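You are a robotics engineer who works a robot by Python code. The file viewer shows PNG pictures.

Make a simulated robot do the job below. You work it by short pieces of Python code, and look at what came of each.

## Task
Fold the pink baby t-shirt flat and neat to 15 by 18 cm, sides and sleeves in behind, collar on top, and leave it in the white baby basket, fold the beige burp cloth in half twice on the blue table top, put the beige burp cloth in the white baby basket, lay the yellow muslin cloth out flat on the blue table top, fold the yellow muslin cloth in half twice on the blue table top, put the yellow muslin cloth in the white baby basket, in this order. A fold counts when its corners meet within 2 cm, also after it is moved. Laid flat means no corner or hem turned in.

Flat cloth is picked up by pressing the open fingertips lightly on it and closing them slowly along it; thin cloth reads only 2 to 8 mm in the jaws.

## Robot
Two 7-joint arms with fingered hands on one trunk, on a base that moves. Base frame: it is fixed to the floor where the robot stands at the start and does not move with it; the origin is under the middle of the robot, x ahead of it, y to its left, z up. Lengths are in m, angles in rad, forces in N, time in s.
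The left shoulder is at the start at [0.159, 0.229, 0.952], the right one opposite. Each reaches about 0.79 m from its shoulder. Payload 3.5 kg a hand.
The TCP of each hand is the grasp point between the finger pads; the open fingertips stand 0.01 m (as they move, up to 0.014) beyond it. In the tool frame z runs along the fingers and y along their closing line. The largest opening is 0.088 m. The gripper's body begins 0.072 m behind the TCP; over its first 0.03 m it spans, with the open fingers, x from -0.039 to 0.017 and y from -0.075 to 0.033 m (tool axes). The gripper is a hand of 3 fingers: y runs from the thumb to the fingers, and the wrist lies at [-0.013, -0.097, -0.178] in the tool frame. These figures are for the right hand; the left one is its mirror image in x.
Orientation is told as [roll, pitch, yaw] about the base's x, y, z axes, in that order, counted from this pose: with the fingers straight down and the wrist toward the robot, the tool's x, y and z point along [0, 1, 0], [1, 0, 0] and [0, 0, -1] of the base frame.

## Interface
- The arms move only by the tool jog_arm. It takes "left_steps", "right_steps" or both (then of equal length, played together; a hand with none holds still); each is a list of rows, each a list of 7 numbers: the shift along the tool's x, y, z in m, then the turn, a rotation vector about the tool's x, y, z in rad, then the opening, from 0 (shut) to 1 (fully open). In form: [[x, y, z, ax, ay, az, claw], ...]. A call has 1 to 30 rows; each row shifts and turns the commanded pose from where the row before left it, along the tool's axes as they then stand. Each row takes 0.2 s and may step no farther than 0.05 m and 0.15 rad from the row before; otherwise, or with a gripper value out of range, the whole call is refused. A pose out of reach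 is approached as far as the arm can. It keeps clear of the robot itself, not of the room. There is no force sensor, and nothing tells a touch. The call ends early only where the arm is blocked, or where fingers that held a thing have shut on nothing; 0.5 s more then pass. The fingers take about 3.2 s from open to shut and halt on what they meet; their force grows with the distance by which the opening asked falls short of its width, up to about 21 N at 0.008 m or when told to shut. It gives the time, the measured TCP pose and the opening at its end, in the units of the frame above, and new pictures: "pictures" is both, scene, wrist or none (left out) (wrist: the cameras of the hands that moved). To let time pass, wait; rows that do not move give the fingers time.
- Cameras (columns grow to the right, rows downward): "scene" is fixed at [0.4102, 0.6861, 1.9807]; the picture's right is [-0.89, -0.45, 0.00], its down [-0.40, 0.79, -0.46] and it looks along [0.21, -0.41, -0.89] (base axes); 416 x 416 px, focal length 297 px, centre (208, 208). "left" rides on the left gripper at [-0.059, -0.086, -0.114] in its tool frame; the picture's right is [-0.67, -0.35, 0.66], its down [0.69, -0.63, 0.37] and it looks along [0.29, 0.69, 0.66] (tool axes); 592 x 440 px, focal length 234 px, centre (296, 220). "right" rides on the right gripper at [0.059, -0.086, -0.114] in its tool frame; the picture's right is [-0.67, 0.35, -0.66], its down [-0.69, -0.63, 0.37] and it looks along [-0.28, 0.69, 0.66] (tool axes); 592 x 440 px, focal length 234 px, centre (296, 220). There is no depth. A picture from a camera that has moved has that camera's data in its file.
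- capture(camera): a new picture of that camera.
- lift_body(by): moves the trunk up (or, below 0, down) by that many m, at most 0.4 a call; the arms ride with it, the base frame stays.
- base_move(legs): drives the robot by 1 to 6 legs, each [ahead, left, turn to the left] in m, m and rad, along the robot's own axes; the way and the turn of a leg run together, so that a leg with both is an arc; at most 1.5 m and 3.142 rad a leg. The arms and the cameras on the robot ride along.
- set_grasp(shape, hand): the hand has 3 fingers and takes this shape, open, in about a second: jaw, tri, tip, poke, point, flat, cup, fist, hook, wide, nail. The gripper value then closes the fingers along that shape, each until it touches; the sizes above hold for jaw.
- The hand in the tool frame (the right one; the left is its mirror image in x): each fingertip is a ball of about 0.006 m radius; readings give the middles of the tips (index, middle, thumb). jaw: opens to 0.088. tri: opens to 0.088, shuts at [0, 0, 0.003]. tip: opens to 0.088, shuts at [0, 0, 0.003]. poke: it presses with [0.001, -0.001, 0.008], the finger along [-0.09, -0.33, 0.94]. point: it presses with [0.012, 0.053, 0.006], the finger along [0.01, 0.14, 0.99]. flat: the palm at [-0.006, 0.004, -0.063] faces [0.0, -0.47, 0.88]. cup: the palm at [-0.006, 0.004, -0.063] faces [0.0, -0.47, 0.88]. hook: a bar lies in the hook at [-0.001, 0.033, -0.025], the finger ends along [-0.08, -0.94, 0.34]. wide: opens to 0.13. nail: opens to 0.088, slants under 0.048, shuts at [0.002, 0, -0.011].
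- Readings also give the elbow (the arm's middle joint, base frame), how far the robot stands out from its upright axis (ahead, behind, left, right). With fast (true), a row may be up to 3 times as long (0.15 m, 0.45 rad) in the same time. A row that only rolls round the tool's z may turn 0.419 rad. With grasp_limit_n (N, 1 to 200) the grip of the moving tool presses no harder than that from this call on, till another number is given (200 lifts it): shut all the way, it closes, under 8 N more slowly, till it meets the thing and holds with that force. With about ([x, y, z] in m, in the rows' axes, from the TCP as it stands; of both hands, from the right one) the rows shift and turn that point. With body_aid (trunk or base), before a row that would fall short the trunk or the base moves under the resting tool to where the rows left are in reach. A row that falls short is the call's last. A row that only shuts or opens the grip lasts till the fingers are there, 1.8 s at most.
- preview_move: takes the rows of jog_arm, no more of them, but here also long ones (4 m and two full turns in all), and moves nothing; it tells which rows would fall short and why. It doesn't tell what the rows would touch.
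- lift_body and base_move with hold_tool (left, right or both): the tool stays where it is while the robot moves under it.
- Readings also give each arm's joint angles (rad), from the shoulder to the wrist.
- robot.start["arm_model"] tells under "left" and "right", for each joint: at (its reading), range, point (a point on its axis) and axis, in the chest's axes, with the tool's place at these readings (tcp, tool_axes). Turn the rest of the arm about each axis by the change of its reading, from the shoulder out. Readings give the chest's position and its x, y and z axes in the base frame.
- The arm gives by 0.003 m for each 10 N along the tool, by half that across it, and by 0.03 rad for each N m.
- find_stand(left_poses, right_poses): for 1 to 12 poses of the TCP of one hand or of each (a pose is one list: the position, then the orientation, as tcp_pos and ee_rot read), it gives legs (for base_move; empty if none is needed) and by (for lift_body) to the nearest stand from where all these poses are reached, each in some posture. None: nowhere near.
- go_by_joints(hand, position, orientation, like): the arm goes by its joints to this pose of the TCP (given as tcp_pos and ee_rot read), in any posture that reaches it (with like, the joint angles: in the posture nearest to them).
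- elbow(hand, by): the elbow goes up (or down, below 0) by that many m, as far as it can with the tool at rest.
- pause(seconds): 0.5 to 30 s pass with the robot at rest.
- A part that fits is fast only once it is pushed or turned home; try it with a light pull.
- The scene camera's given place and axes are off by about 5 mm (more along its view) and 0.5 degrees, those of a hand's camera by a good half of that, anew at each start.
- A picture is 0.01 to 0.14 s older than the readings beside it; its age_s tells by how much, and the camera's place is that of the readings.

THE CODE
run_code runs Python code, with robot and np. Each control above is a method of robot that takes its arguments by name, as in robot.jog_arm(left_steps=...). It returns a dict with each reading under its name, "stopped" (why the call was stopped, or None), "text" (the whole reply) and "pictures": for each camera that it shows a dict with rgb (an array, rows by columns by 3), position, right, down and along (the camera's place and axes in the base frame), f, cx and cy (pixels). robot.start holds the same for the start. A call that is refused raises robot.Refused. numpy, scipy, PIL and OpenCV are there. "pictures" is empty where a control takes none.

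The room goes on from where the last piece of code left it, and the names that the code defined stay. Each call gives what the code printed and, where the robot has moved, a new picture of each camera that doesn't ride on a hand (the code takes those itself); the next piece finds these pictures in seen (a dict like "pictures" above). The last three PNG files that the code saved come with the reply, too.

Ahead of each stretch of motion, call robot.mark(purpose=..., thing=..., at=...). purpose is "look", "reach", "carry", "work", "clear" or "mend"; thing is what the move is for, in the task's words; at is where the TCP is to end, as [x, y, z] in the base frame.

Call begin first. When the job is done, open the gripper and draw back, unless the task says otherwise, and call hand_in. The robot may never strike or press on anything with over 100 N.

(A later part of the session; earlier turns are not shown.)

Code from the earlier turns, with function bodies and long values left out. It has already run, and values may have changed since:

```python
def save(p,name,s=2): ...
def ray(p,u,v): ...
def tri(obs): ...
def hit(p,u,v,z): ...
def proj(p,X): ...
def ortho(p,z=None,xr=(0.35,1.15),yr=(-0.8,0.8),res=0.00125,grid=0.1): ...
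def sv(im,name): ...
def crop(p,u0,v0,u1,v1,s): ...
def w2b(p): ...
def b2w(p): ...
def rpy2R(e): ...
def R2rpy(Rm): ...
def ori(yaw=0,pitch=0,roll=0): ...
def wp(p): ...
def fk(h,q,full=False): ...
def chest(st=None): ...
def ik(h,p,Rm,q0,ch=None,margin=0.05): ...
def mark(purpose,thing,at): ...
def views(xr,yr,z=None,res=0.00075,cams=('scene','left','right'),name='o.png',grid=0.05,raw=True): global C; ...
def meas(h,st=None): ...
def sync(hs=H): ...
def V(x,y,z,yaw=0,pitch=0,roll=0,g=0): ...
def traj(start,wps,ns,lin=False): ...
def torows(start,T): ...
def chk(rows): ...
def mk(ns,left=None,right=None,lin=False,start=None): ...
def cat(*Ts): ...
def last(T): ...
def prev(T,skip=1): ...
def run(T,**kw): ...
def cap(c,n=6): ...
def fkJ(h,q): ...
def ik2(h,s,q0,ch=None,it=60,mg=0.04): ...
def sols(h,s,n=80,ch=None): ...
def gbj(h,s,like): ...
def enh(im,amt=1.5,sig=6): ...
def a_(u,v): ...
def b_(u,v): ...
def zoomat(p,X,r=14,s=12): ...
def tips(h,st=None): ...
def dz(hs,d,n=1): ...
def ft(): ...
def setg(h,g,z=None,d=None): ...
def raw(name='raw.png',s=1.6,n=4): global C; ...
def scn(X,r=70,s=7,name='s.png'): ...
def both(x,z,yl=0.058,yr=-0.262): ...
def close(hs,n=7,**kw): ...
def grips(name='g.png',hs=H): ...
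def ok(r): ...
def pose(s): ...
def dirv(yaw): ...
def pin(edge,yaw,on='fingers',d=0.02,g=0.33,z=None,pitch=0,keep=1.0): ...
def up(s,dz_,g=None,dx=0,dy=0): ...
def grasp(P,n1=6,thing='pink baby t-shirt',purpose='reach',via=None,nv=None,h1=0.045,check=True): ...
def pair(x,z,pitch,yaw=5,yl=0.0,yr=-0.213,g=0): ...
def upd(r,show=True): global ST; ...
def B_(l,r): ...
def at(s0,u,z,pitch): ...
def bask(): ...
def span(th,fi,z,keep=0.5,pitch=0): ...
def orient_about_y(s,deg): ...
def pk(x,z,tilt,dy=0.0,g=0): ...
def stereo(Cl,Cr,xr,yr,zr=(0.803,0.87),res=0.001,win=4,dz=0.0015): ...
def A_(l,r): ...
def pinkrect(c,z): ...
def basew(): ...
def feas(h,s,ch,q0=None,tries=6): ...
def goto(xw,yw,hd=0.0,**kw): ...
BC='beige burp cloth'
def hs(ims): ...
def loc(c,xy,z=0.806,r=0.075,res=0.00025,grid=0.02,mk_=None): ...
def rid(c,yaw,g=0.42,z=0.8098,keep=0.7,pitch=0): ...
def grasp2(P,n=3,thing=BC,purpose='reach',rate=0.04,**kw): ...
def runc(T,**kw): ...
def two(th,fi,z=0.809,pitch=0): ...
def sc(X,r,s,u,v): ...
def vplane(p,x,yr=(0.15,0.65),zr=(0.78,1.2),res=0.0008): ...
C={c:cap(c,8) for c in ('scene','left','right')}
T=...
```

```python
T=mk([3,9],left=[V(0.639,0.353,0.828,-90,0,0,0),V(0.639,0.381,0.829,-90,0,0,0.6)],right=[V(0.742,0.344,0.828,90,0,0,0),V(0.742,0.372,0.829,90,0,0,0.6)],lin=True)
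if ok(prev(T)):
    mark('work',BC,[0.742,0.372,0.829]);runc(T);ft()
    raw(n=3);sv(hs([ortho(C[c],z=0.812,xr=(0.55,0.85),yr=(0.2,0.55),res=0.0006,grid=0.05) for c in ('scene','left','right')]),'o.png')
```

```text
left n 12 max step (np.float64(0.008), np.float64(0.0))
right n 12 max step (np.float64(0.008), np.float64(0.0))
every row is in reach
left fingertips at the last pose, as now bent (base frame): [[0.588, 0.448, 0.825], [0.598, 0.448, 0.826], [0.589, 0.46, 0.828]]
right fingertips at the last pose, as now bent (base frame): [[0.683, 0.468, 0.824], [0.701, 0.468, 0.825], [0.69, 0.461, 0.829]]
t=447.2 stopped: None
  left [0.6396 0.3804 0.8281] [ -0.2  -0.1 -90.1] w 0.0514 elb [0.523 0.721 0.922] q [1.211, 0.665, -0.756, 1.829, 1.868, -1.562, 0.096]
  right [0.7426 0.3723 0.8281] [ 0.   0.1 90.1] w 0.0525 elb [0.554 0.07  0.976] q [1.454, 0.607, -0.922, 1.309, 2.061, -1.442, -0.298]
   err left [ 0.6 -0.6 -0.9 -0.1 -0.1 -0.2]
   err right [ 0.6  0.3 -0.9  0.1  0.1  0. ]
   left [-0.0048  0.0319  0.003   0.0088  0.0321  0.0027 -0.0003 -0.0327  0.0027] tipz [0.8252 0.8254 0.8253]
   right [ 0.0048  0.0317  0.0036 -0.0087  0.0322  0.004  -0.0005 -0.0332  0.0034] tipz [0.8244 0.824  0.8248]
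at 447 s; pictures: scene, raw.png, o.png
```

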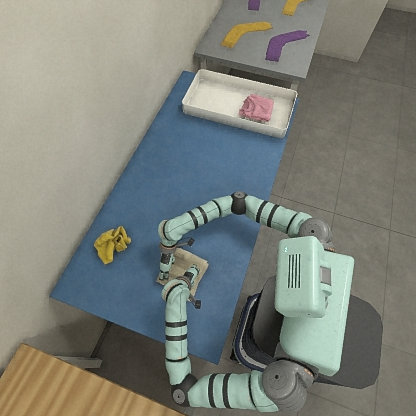

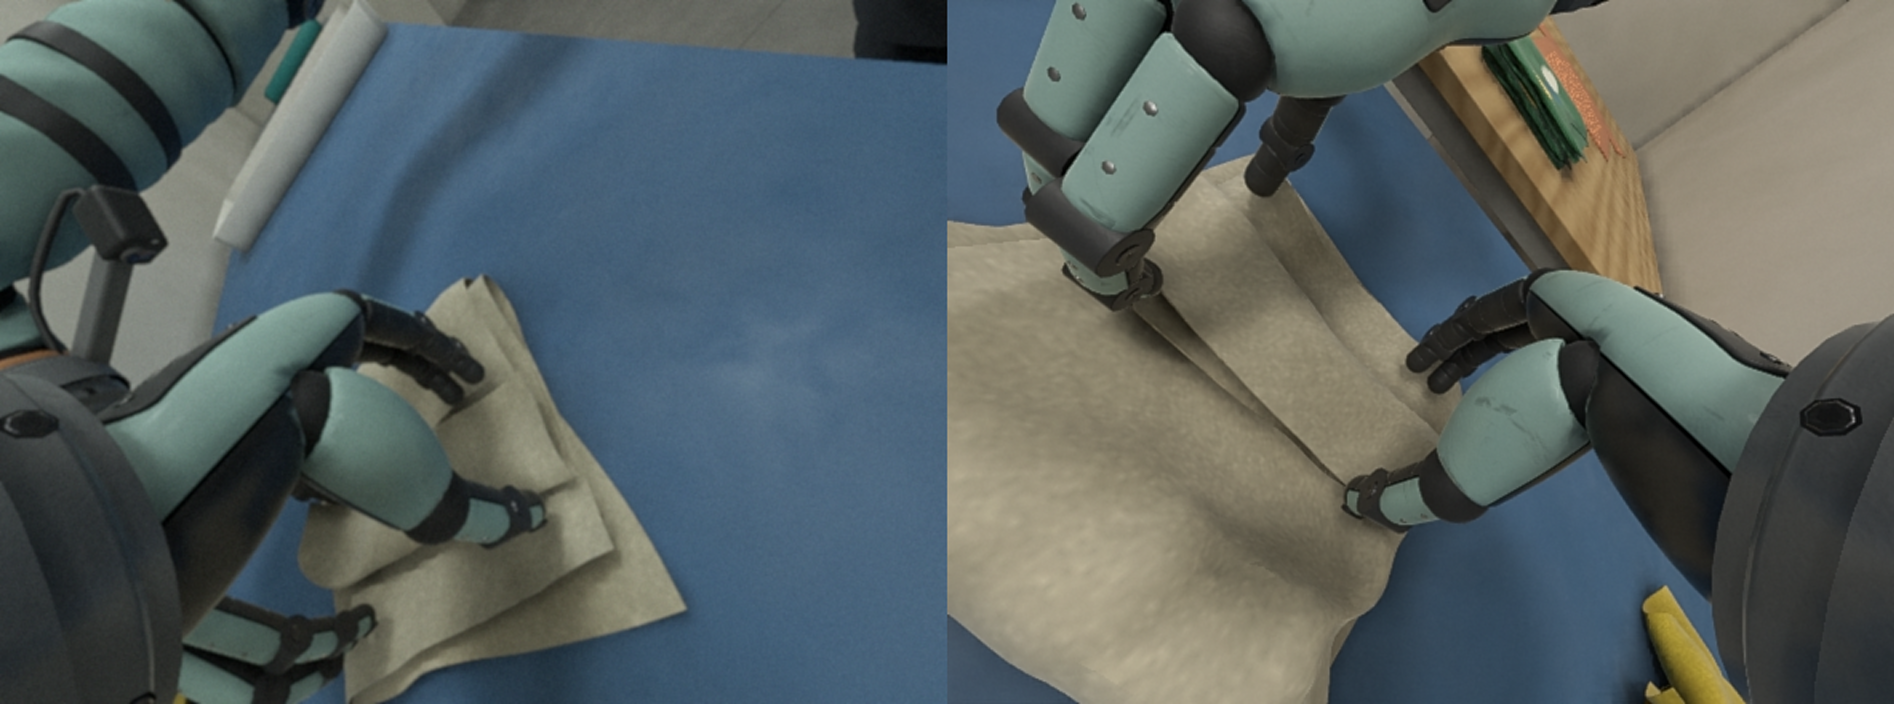

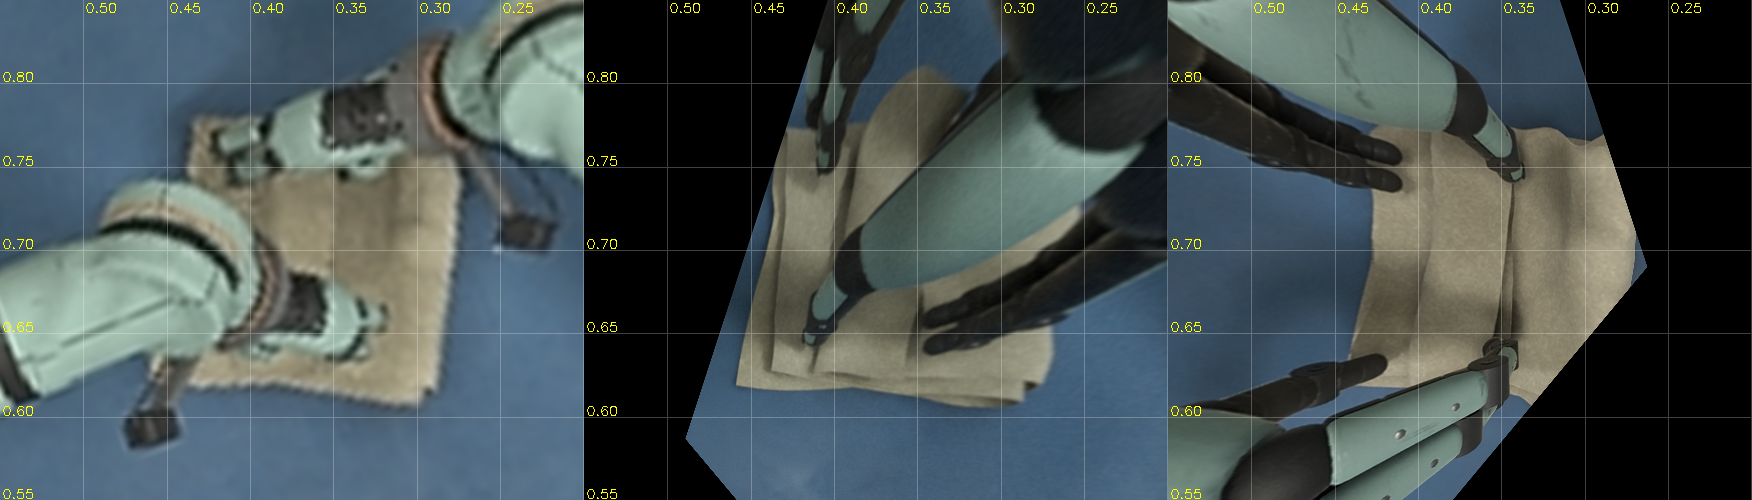

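```python
T=mk([1,2,8],left=[V(0.639,0.374,0.826,-90,0,0,0.6),V(0.639,0.376,0.8205,-90,0,0,0.6),V(0.639,0.452,0.823,-90,0,0,0.6)],right=[V(0.738,0.365,0.826,90,0,0,0.6),V(0.738,0.367,0.8215,90,0,0,0.6),V(0.738,0.443,0.824,90,0,0,0.6)],lin=True)
if ok(prev(T)):
    mark('work',BC,[0.738,0.443,0.824]);runc(T);ft()
    raw(n=3);sv(hs([ortho(C[c],z=0.81,xr=(0.55,0.85),yr=(0.2,0.55),res=0.0006,grid=0.05) for c in ('scene','left','right')]),'o.png')
```

```text
left n 11 max step (np.float64(0.01), np.float64(0.0))
right n 11 max step (np.float64(0.01), np.float64(0.0))
every row is in reach
left fingertips at the last pose, as now bent (base frame): [[0.578, 0.494, 0.819], [0.592, 0.496, 0.819], [0.575, 0.559, 0.819]]
right fingertips at the last pose, as now bent (base frame): [[0.67, 0.561, 0.819], [0.684, 0.563, 0.82], [0.683, 0.497, 0.82]]
t=450.0 stopped: None
  left [0.6393 0.4522 0.8222] [ -0.2  -0.2 -90.1] w 0.0517 elb [0.493 0.778 0.925] q [1.098, 0.846, -0.674, 1.906, 1.974, -1.555, -0.033]
  right [0.7386 0.4434 0.8231] [ 0.   0.1 90.1] w 0.0525 elb [0.563 0.128 0.977] q [1.522, 0.426, -0.958, 1.175, 1.981, -1.393, -0.264]
   err left [ 0.3  0.2 -0.8 -0.1 -0.2 -0.2]
   err right [ 0.6  0.4 -0.9  0.1  0.1  0. ]
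   left [-0.0048  0.0319  0.003   0.0088  0.0321  0.0027 -0.0003 -0.0327  0.0027] tipz [0.8193 0.8196 0.8194]
   right [ 0.0048  0.0317  0.0036 -0.0087  0.0322  0.004  -0.0005 -0.0332  0.0034] tipz [0.8194 0.819  0.8198]
at 450 s; pictures: scene, raw.png, o.png
```

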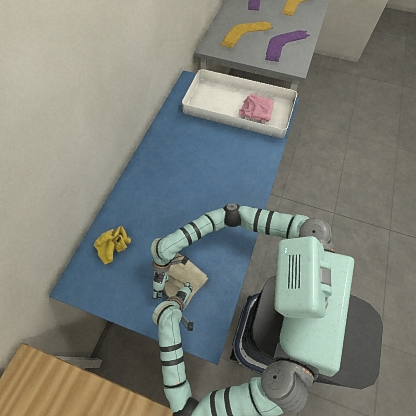

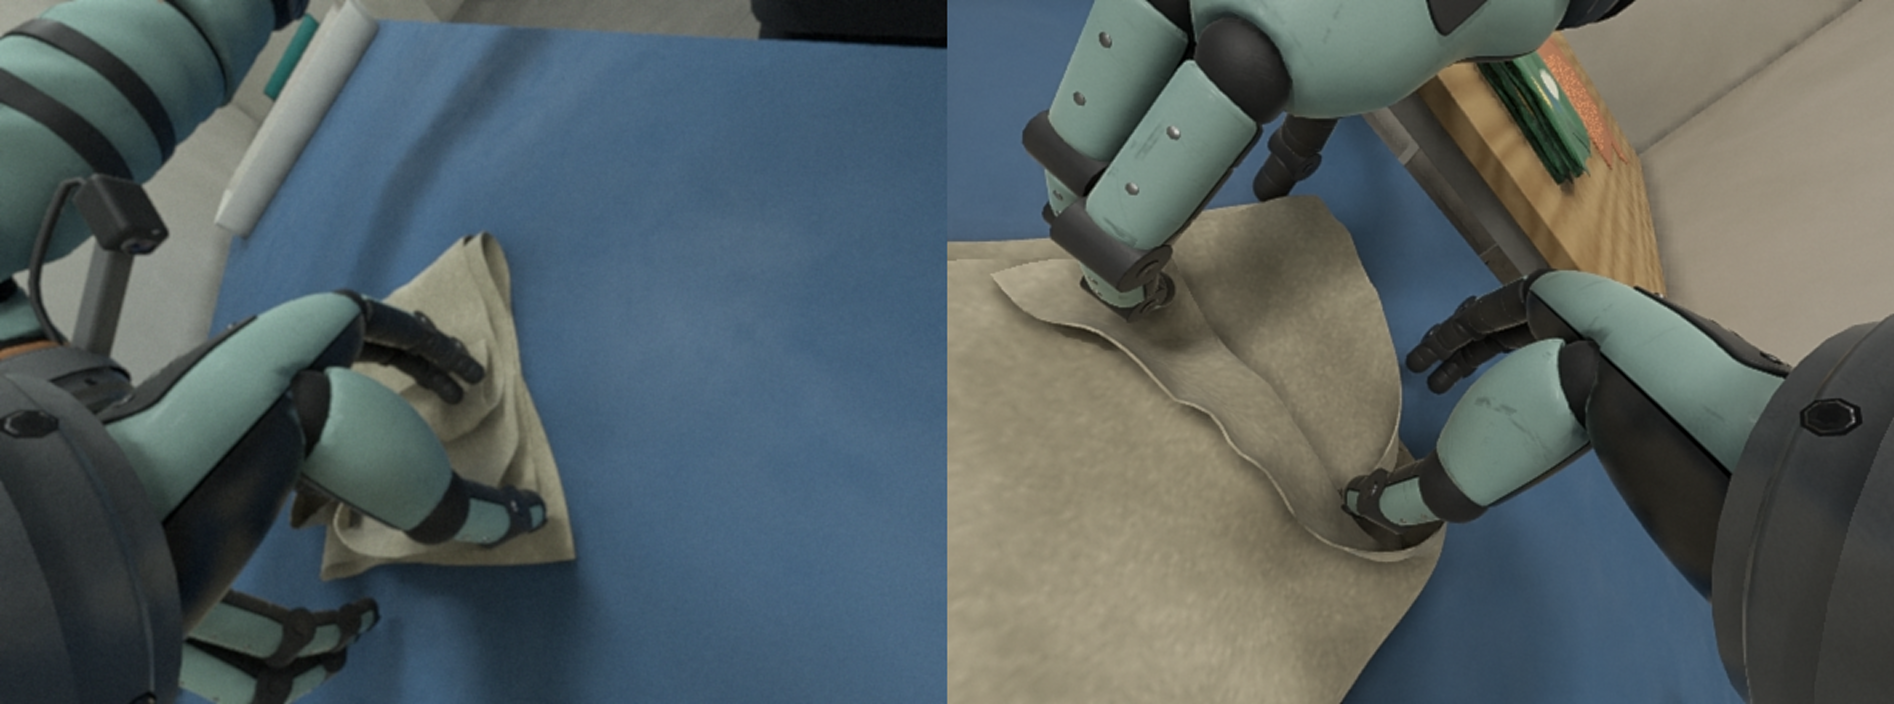

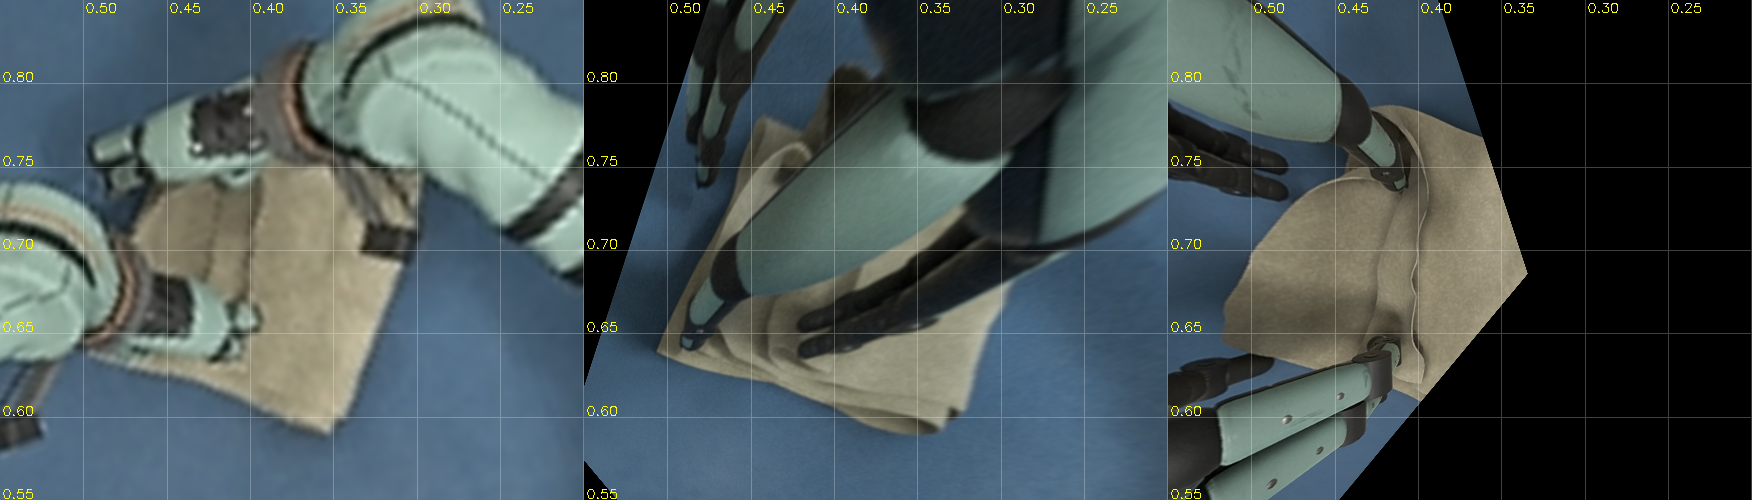

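```python
T=mk([3,5],left=[V(0.639,0.46,0.862,-90,0,0,0.6),V(0.645,0.50,0.95,-65,0,0,0.55)],right=[V(0.738,0.451,0.862,90,0,0,0.6),V(0.745,0.40,0.95,65,0,0,0.55)])
if ok(prev(T)):
    mark('clear',BC,[0.745,0.40,0.95]);runc(T);ft()
    raw(n=3);sv(hs([ortho(C[c],z=0.81,xr=(0.55,0.85),yr=(0.24,0.59),res=0.0006,grid=0.05) for c in ('scene','left','right')]),'o.png')
```

```text
left n 8 max step (np.float64(0.025), np.float64(0.129))
right n 8 max step (np.float64(0.027), np.float64(0.129))
every row is in reach
left fingertips at the last pose, as now bent (base frame): [[0.592, 0.545, 0.946], [0.604, 0.552, 0.946], [0.562, 0.603, 0.946]]
right fingertips at the last pose, as now bent (base frame): [[0.696, 0.52, 0.945], [0.709, 0.516, 0.946], [0.681, 0.457, 0.946]]
t=452.5 stopped: None
  left [0.6453 0.4995 0.9491] [ -0.2  -0.1 -64.9] w 0.0487 elb [0.484 0.826 1.02 ] q [1.3, 1.138, -0.592, 2.065, 2.066, -1.56, 0.506]
  right [0.7459 0.4006 0.9491] [ 0.2  0.1 64.9] w 0.0489 elb [0.564 0.071 1.057] q [1.712, 0.688, -0.981, 1.461, 1.934, -1.407, 0.384]
   err left [ 0.3 -0.5 -0.9  0.1 -0.1 -0.2]
   err right [ 0.9  0.6 -0.9 -0.1  0.1  0.2]
   left [-0.0053  0.0298  0.0029  0.0089  0.0309  0.0038 -0.0005 -0.0309  0.0024] tipz [0.9463 0.9453 0.9466]
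   right [ 0.0052  0.0296  0.0035 -0.0095  0.0302  0.0042  0.0008 -0.0308  0.0033] tipz [0.9456 0.9448 0.9459]
at 453 s; pictures: scene, raw.png, o.png
```

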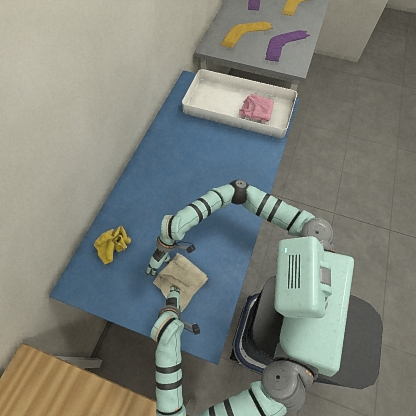

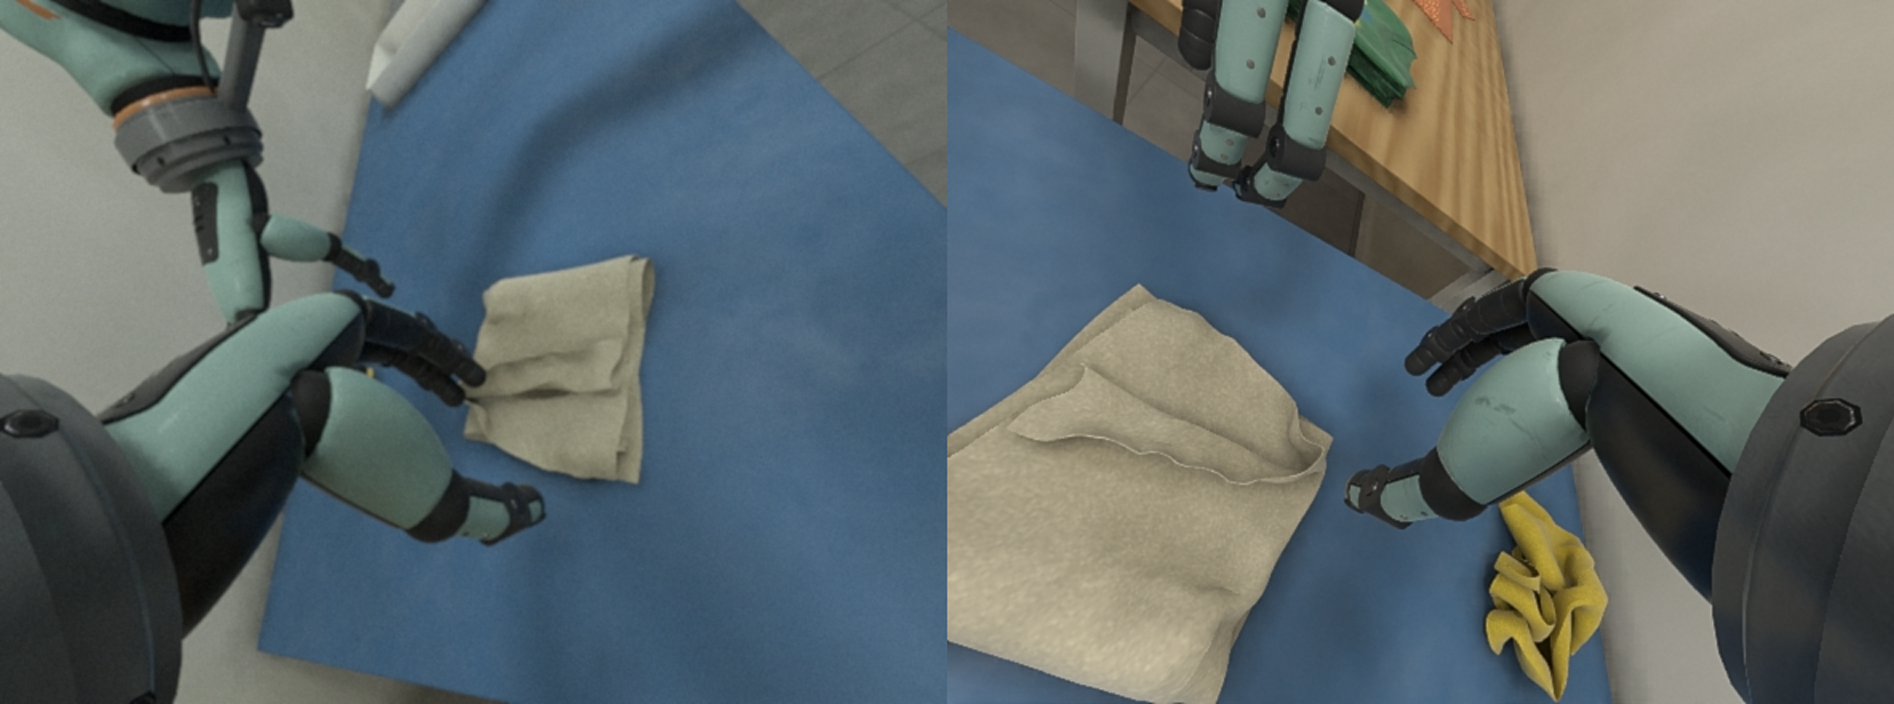

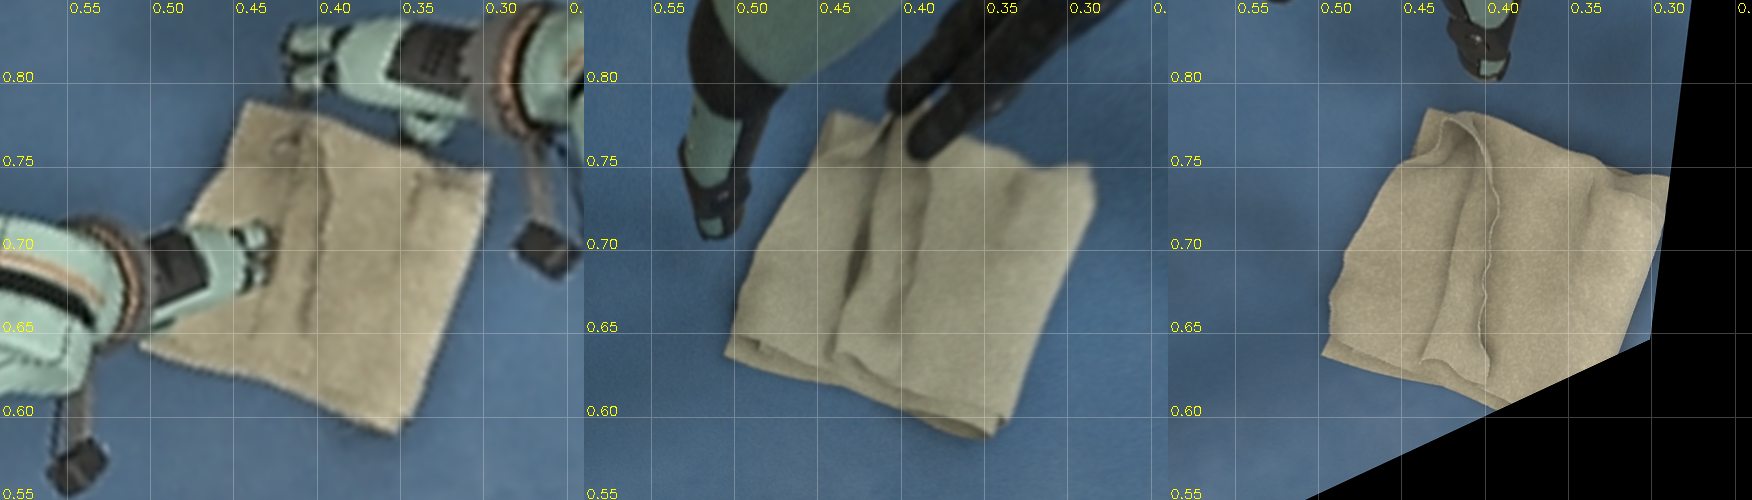

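```python
C={c:cap(c,8) for c in ('scene','left','right')}
sv(hs([enh(crop(C['left'],280,150,420,310,6)),enh(crop(C['right'],20,165,250,325,5))]),'g.png')
sv(hs([ortho(C[c],z=z,xr=(0.6,0.8),yr=(0.37,0.52),res=0.0004,grid=0.02) for z in (0.82,) for c in ('left','right','scene')]),'o.png')
```

```text
at 453 s; pictures: g.png, o.png
```

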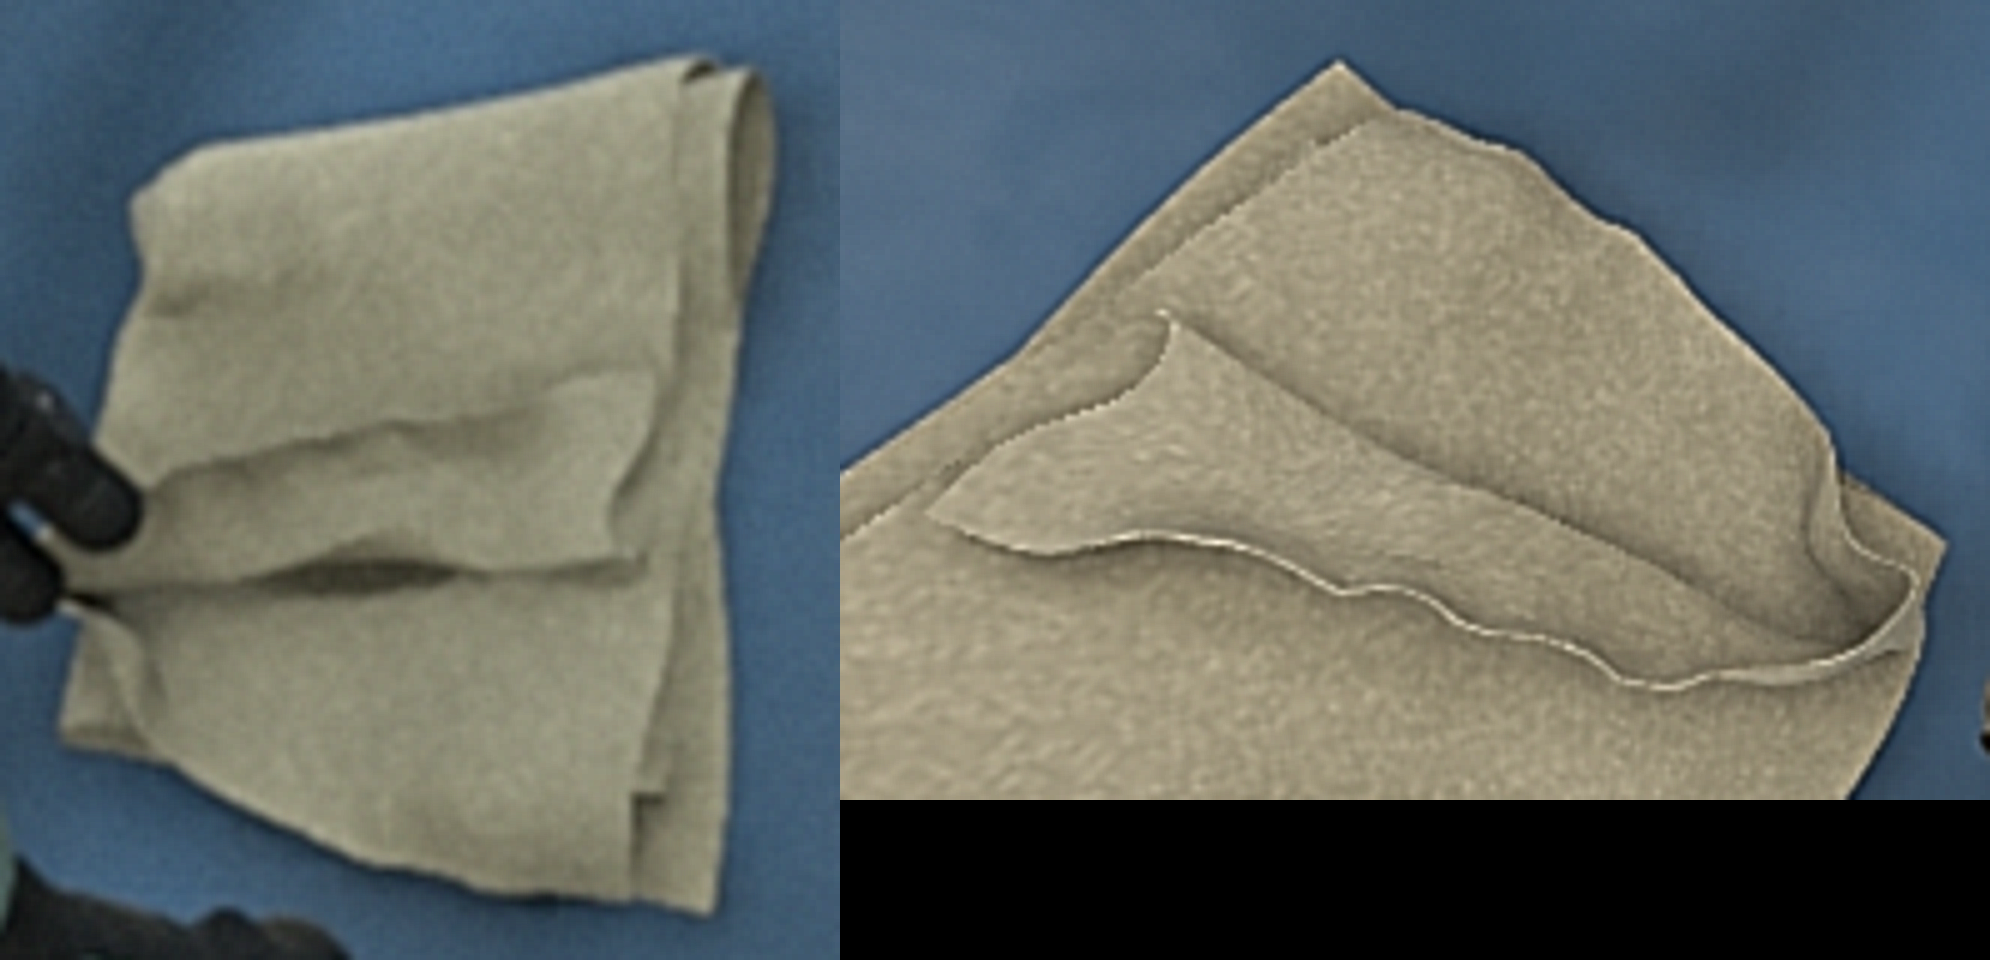

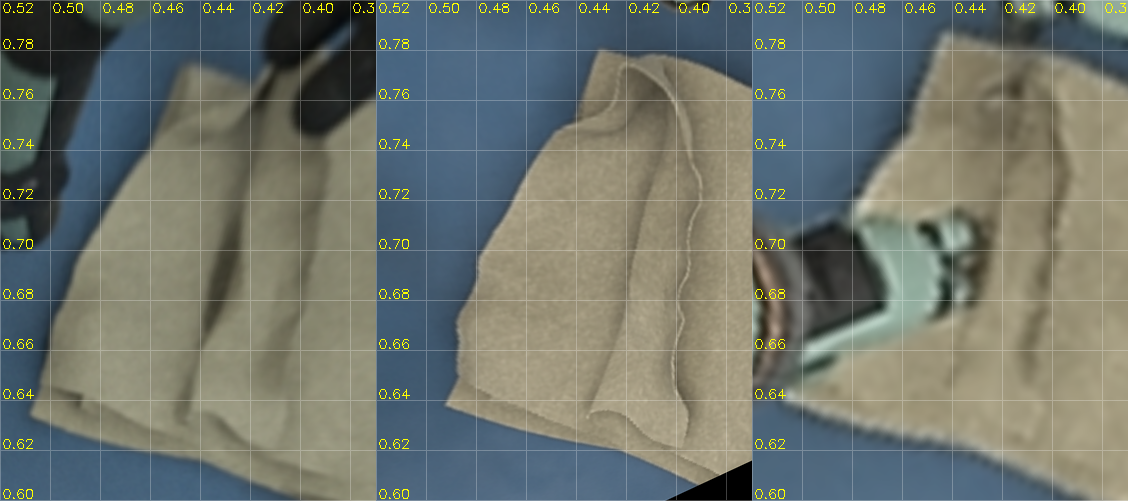

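```python
L0_=two((0.649,0.429),(0.6465,0.386),z=0.8125);L1_=V(0.6485,0.4215,0.8125,L0_[3],0,0,0)
print(L0_)
T=mk([7,3,2],left=[up(L0_,0.05),up(L0_,0.014),L0_],right=[V(0.77,0.33,0.96,55,0,0,0.55),V(0.77,0.33,0.96,55,0,0,0.55),V(0.77,0.33,0.96,55,0,0,0.55)])
if ok(prev(T)):
    mark('mend',BC,L1_[:3]);run(T);ft();raw(n=2)
```

```text
[  0.6478   0.4075   0.8125 -93.3274   0.       0.       0.3531]
left n 12 max step (np.float64(0.025), np.float64(0.105))
right n 12 max step (np.float64(0.016), np.float64(0.037))
every row is in reach
left fingertips at the last pose, as now bent (base frame): [[0.59, 0.453, 0.809], [0.604, 0.453, 0.809], [0.591, 0.514, 0.809]]
right fingertips at the last pose, as now bent (base frame): [[0.734, 0.451, 0.955], [0.746, 0.444, 0.955], [0.71, 0.395, 0.956]]
t=455.3 stopped: None
  left [0.6482 0.4064 0.8125] [ -0.2  -0.2 -93.2] w 0.0317 elb [0.514 0.737 0.918] q [1.166, 0.709, -0.737, 1.792, 1.929, -1.56, -0.056]
  right [0.7702 0.3296 0.9601] [ 0.1 -0.2 55.1] w 0.0489 elb [0.548 0.025 1.064] q [1.679, 0.848, -0.962, 1.504, 1.93, -1.414, 0.452]
   err left [ 0.4 -1.1  0.   0.2 -0.2 -0.2]
   err right [ 0.2 -0.4  0.1  0.1 -0.2  0.1]
   left [-0.0051  0.0208  0.0035  0.0091  0.0203  0.003   0.0002 -0.0219  0.0021] tipz [0.8091 0.8096 0.8103]
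   right [ 0.0052  0.0296  0.0035 -0.0095  0.0302  0.0042  0.0008 -0.0308  0.0033] tipz [0.9567 0.956  0.9567]
at 455 s; pictures: scene, raw.png
```

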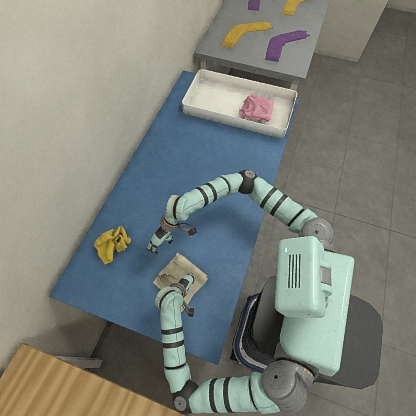

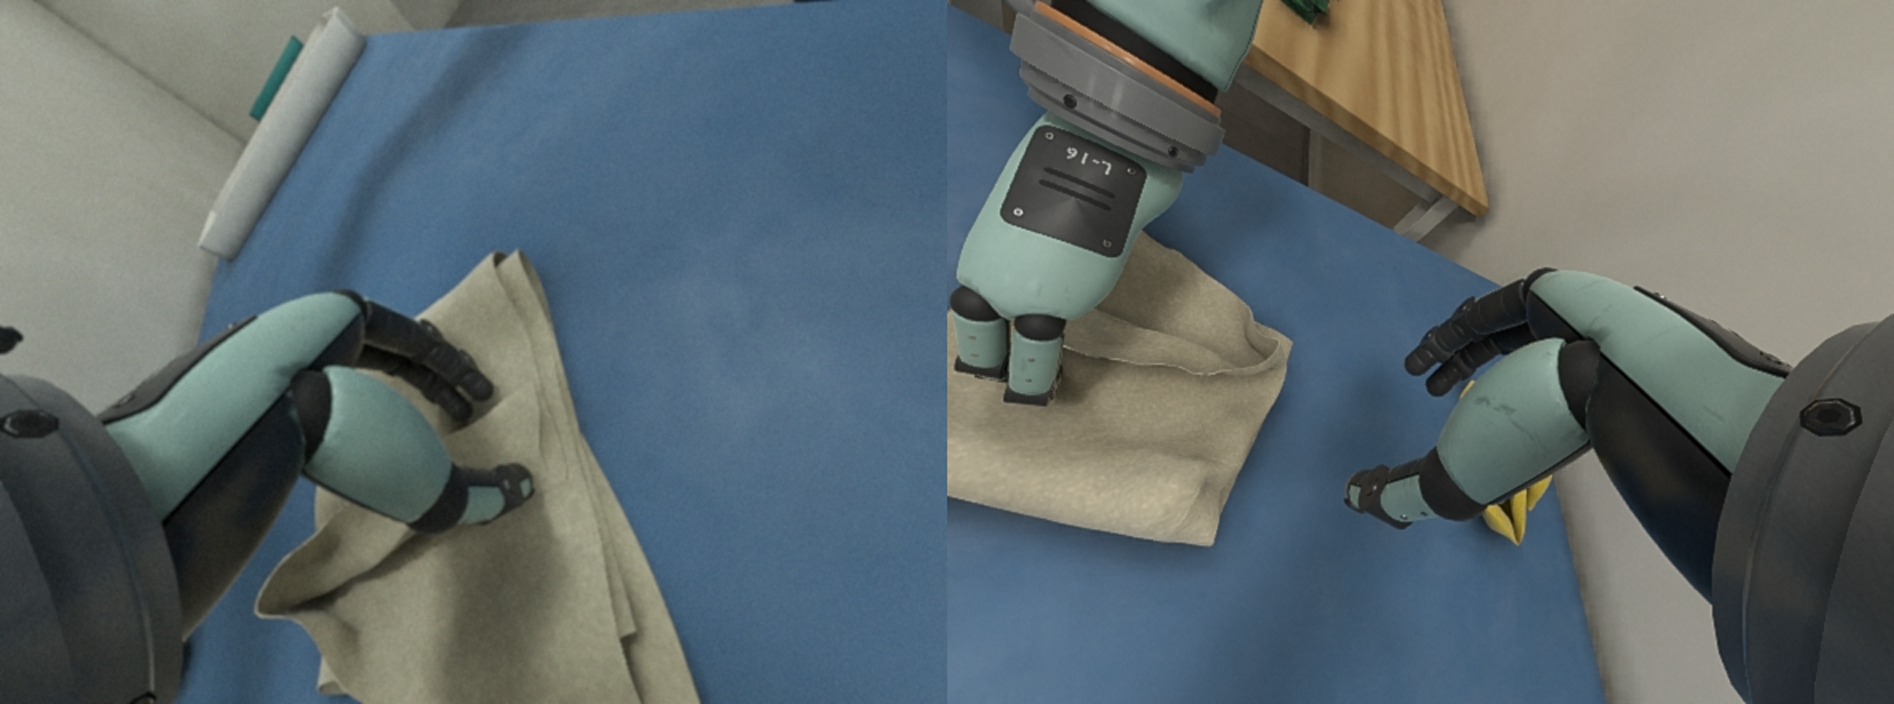

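```python
runc(mk([8,2],left=[L1_,L1_],lin=True));ft()
a=crop(cap('left',1),200,170,420,390,4)
runc(mk([3],left=[up(L1_,0.025,dy=0.012)]));ft()
sv(np.hstack([a,crop(cap('left',2),200,170,420,390,4)]),'g.png');raw(n=2)
```

```text
t=457.8 stopped: None
  left [0.6493 0.4209 0.8121] [ -0.2  -0.2 -93.2] w 0.0036 elb [0.509 0.748 0.919] q [1.147, 0.744, -0.721, 1.806, 1.953, -1.564, -0.08]
  right [0.7704 0.3296 0.9598] [ 0.1 -0.2 55.1] w 0.0489 elb [0.548 0.025 1.064] q [1.679, 0.848, -0.96, 1.504, 1.93, -1.414, 0.452]
   err left [ 0.8 -0.6 -0.4  0.2 -0.2 -0.2]
   left [-0.0086  0.0072  0.0031  0.0088  0.0045  0.0007 -0.0024  0.0008 -0.0019] tipz [0.8091 0.8114 0.814 ]
   right [ 0.0052  0.0296  0.0035 -0.0095  0.0302  0.0042  0.0008 -0.0308  0.0033] tipz [0.9564 0.9557 0.9564]
t=458.9 stopped: None
  left [0.6492 0.4332 0.8368] [ -0.2  -0.3 -93.2] w 0.0021 elb [0.511 0.759 0.935] q [1.182, 0.798, -0.702, 1.833, 2.026, -1.588, -0.056]
  right [0.7704 0.3296 0.9597] [ 0.1 -0.2 55.1] w 0.0489 elb [0.548 0.025 1.064] q [1.679, 0.848, -0.96, 1.504, 1.93, -1.414, 0.452]
   err left [ 0.7 -0.3 -0.7  0.2 -0.3 -0.2]
   left [-0.0082  0.006   0.0028  0.009   0.0045  0.0016 -0.0009  0.0007 -0.0006] tipz [0.8341 0.8352 0.8374]
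   right [ 0.0052  0.0296  0.0035 -0.0095  0.0302  0.0042  0.0008 -0.0308  0.0033] tipz [0.9563 0.9556 0.9563]
at 460 s; pictures: scene, g.png, raw.png
```

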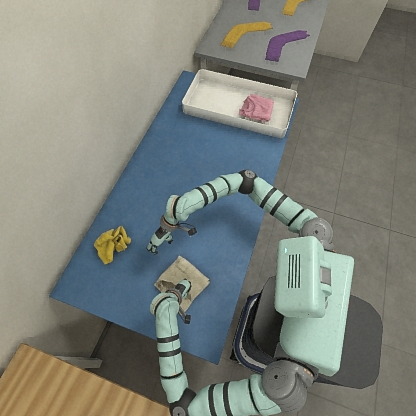

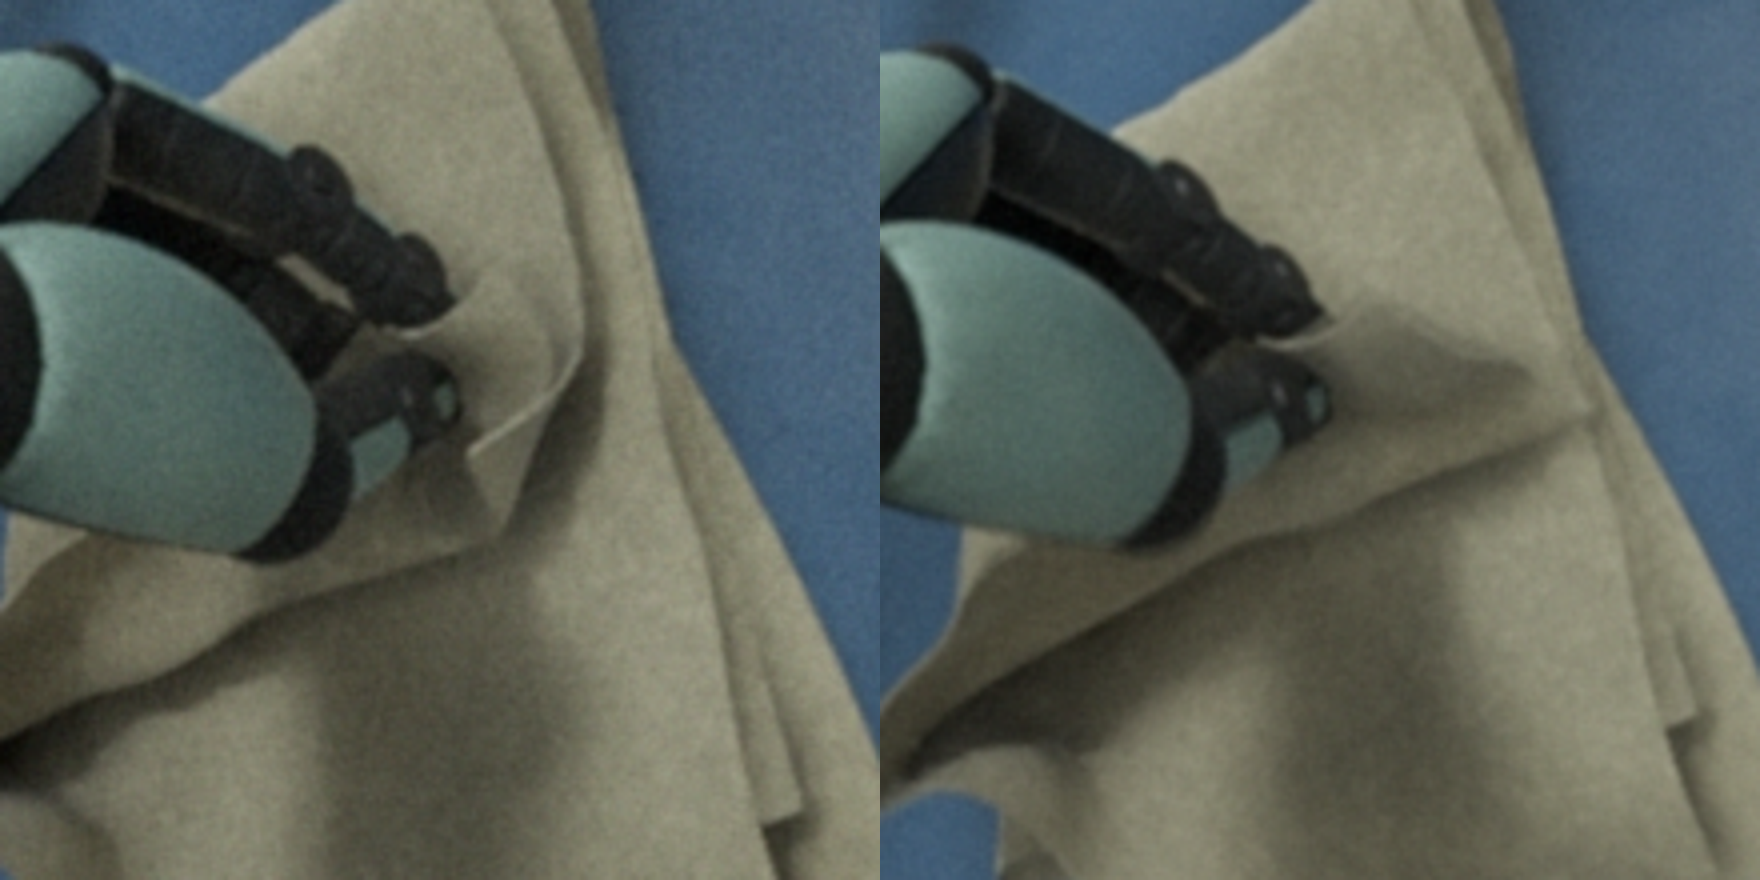

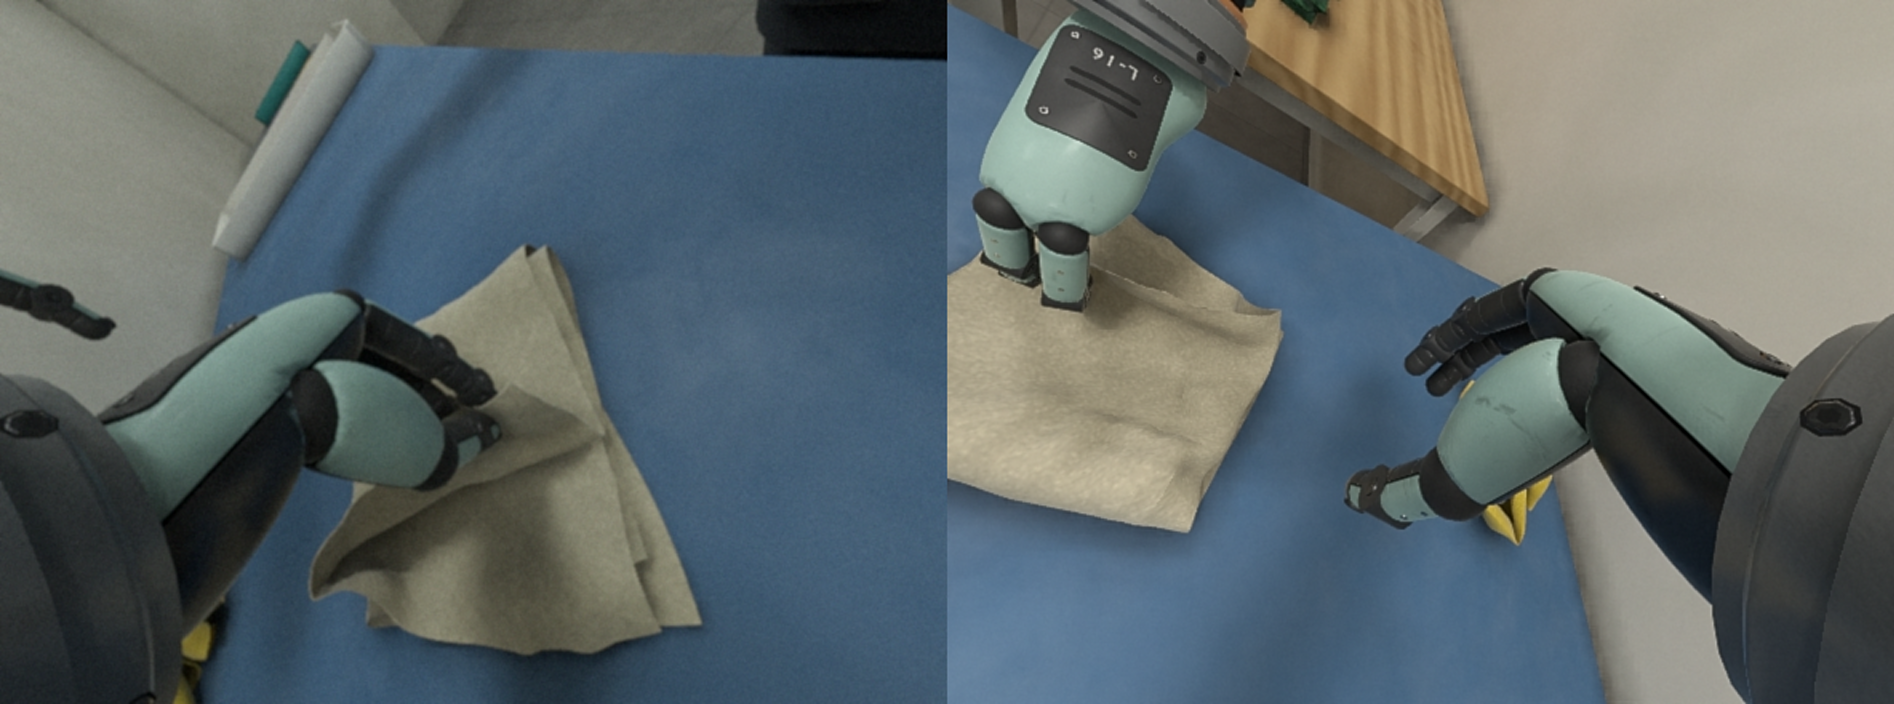

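```python
for n_,(u,v) in dict(D=(660,632),C=(650,562),A=(700,627)).items(): print(n_,hit(C['left'],u/1.6,v/1.6,0.806))
T=mk([3,3,5,2,4],left=[V(0.657,0.456,0.836,-98,0,0,0),V(0.664,0.476,0.823,-102,0,0,0),V(0.668,0.491,0.824,-102,0,0,0.33),V(0.67,0.50,0.85,-100,0,0,0.4),V(0.655,0.53,0.94,-75,0,0,0.5)])
if ok(prev(T)):
    mark('work',BC,[0.664,0.476,0.823]);runc(T);ft()
    raw(n=4);sv(hs([ortho(C[c],z=0.808,xr=(0.57,0.82),yr=(0.28,0.56),res=0.00045,grid=0.02) for c in ('scene','left','right')]),'o.png')
```

```text
D [0.6482 0.5126 0.806 ]
C [0.6377 0.4971 0.806 ]
A [0.637  0.5166 0.806 ]
left n 17 max step (np.float64(0.032), np.float64(0.148))
every row is in reach
left fingertips at the last pose, as now bent (base frame): [[0.582, 0.597, 0.935], [0.597, 0.605, 0.937], [0.586, 0.604, 0.94]]
t=463.8 stopped: None
  left [0.6557 0.5302 0.9392] [  0.   -0.1 -74.8] w 0.0422 elb [0.472 0.836 1.015] q [1.234, 1.169, -0.555, 1.96, 2.218, -1.581, 0.183]
  right [0.7707 0.3299 0.9591] [ 0.1 -0.1 55.1] w 0.0489 elb [0.548 0.025 1.064] q [1.676, 0.846, -0.962, 1.503, 1.929, -1.41, 0.449]
   err left [ 0.7  0.2 -0.8  0.2 -0.1  0. ]
   left [-0.0046  0.0278  0.0044  0.0091  0.0282  0.0036  0.0002 -0.0289  0.0033] tipz [0.9349 0.9357 0.9358]
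   right [ 0.0052  0.0296  0.0035 -0.0095  0.0302  0.0042  0.0008 -0.0308  0.0033] tipz [0.9557 0.9549 0.9557]
at 464 s; pictures: scene, raw.png, o.png
```

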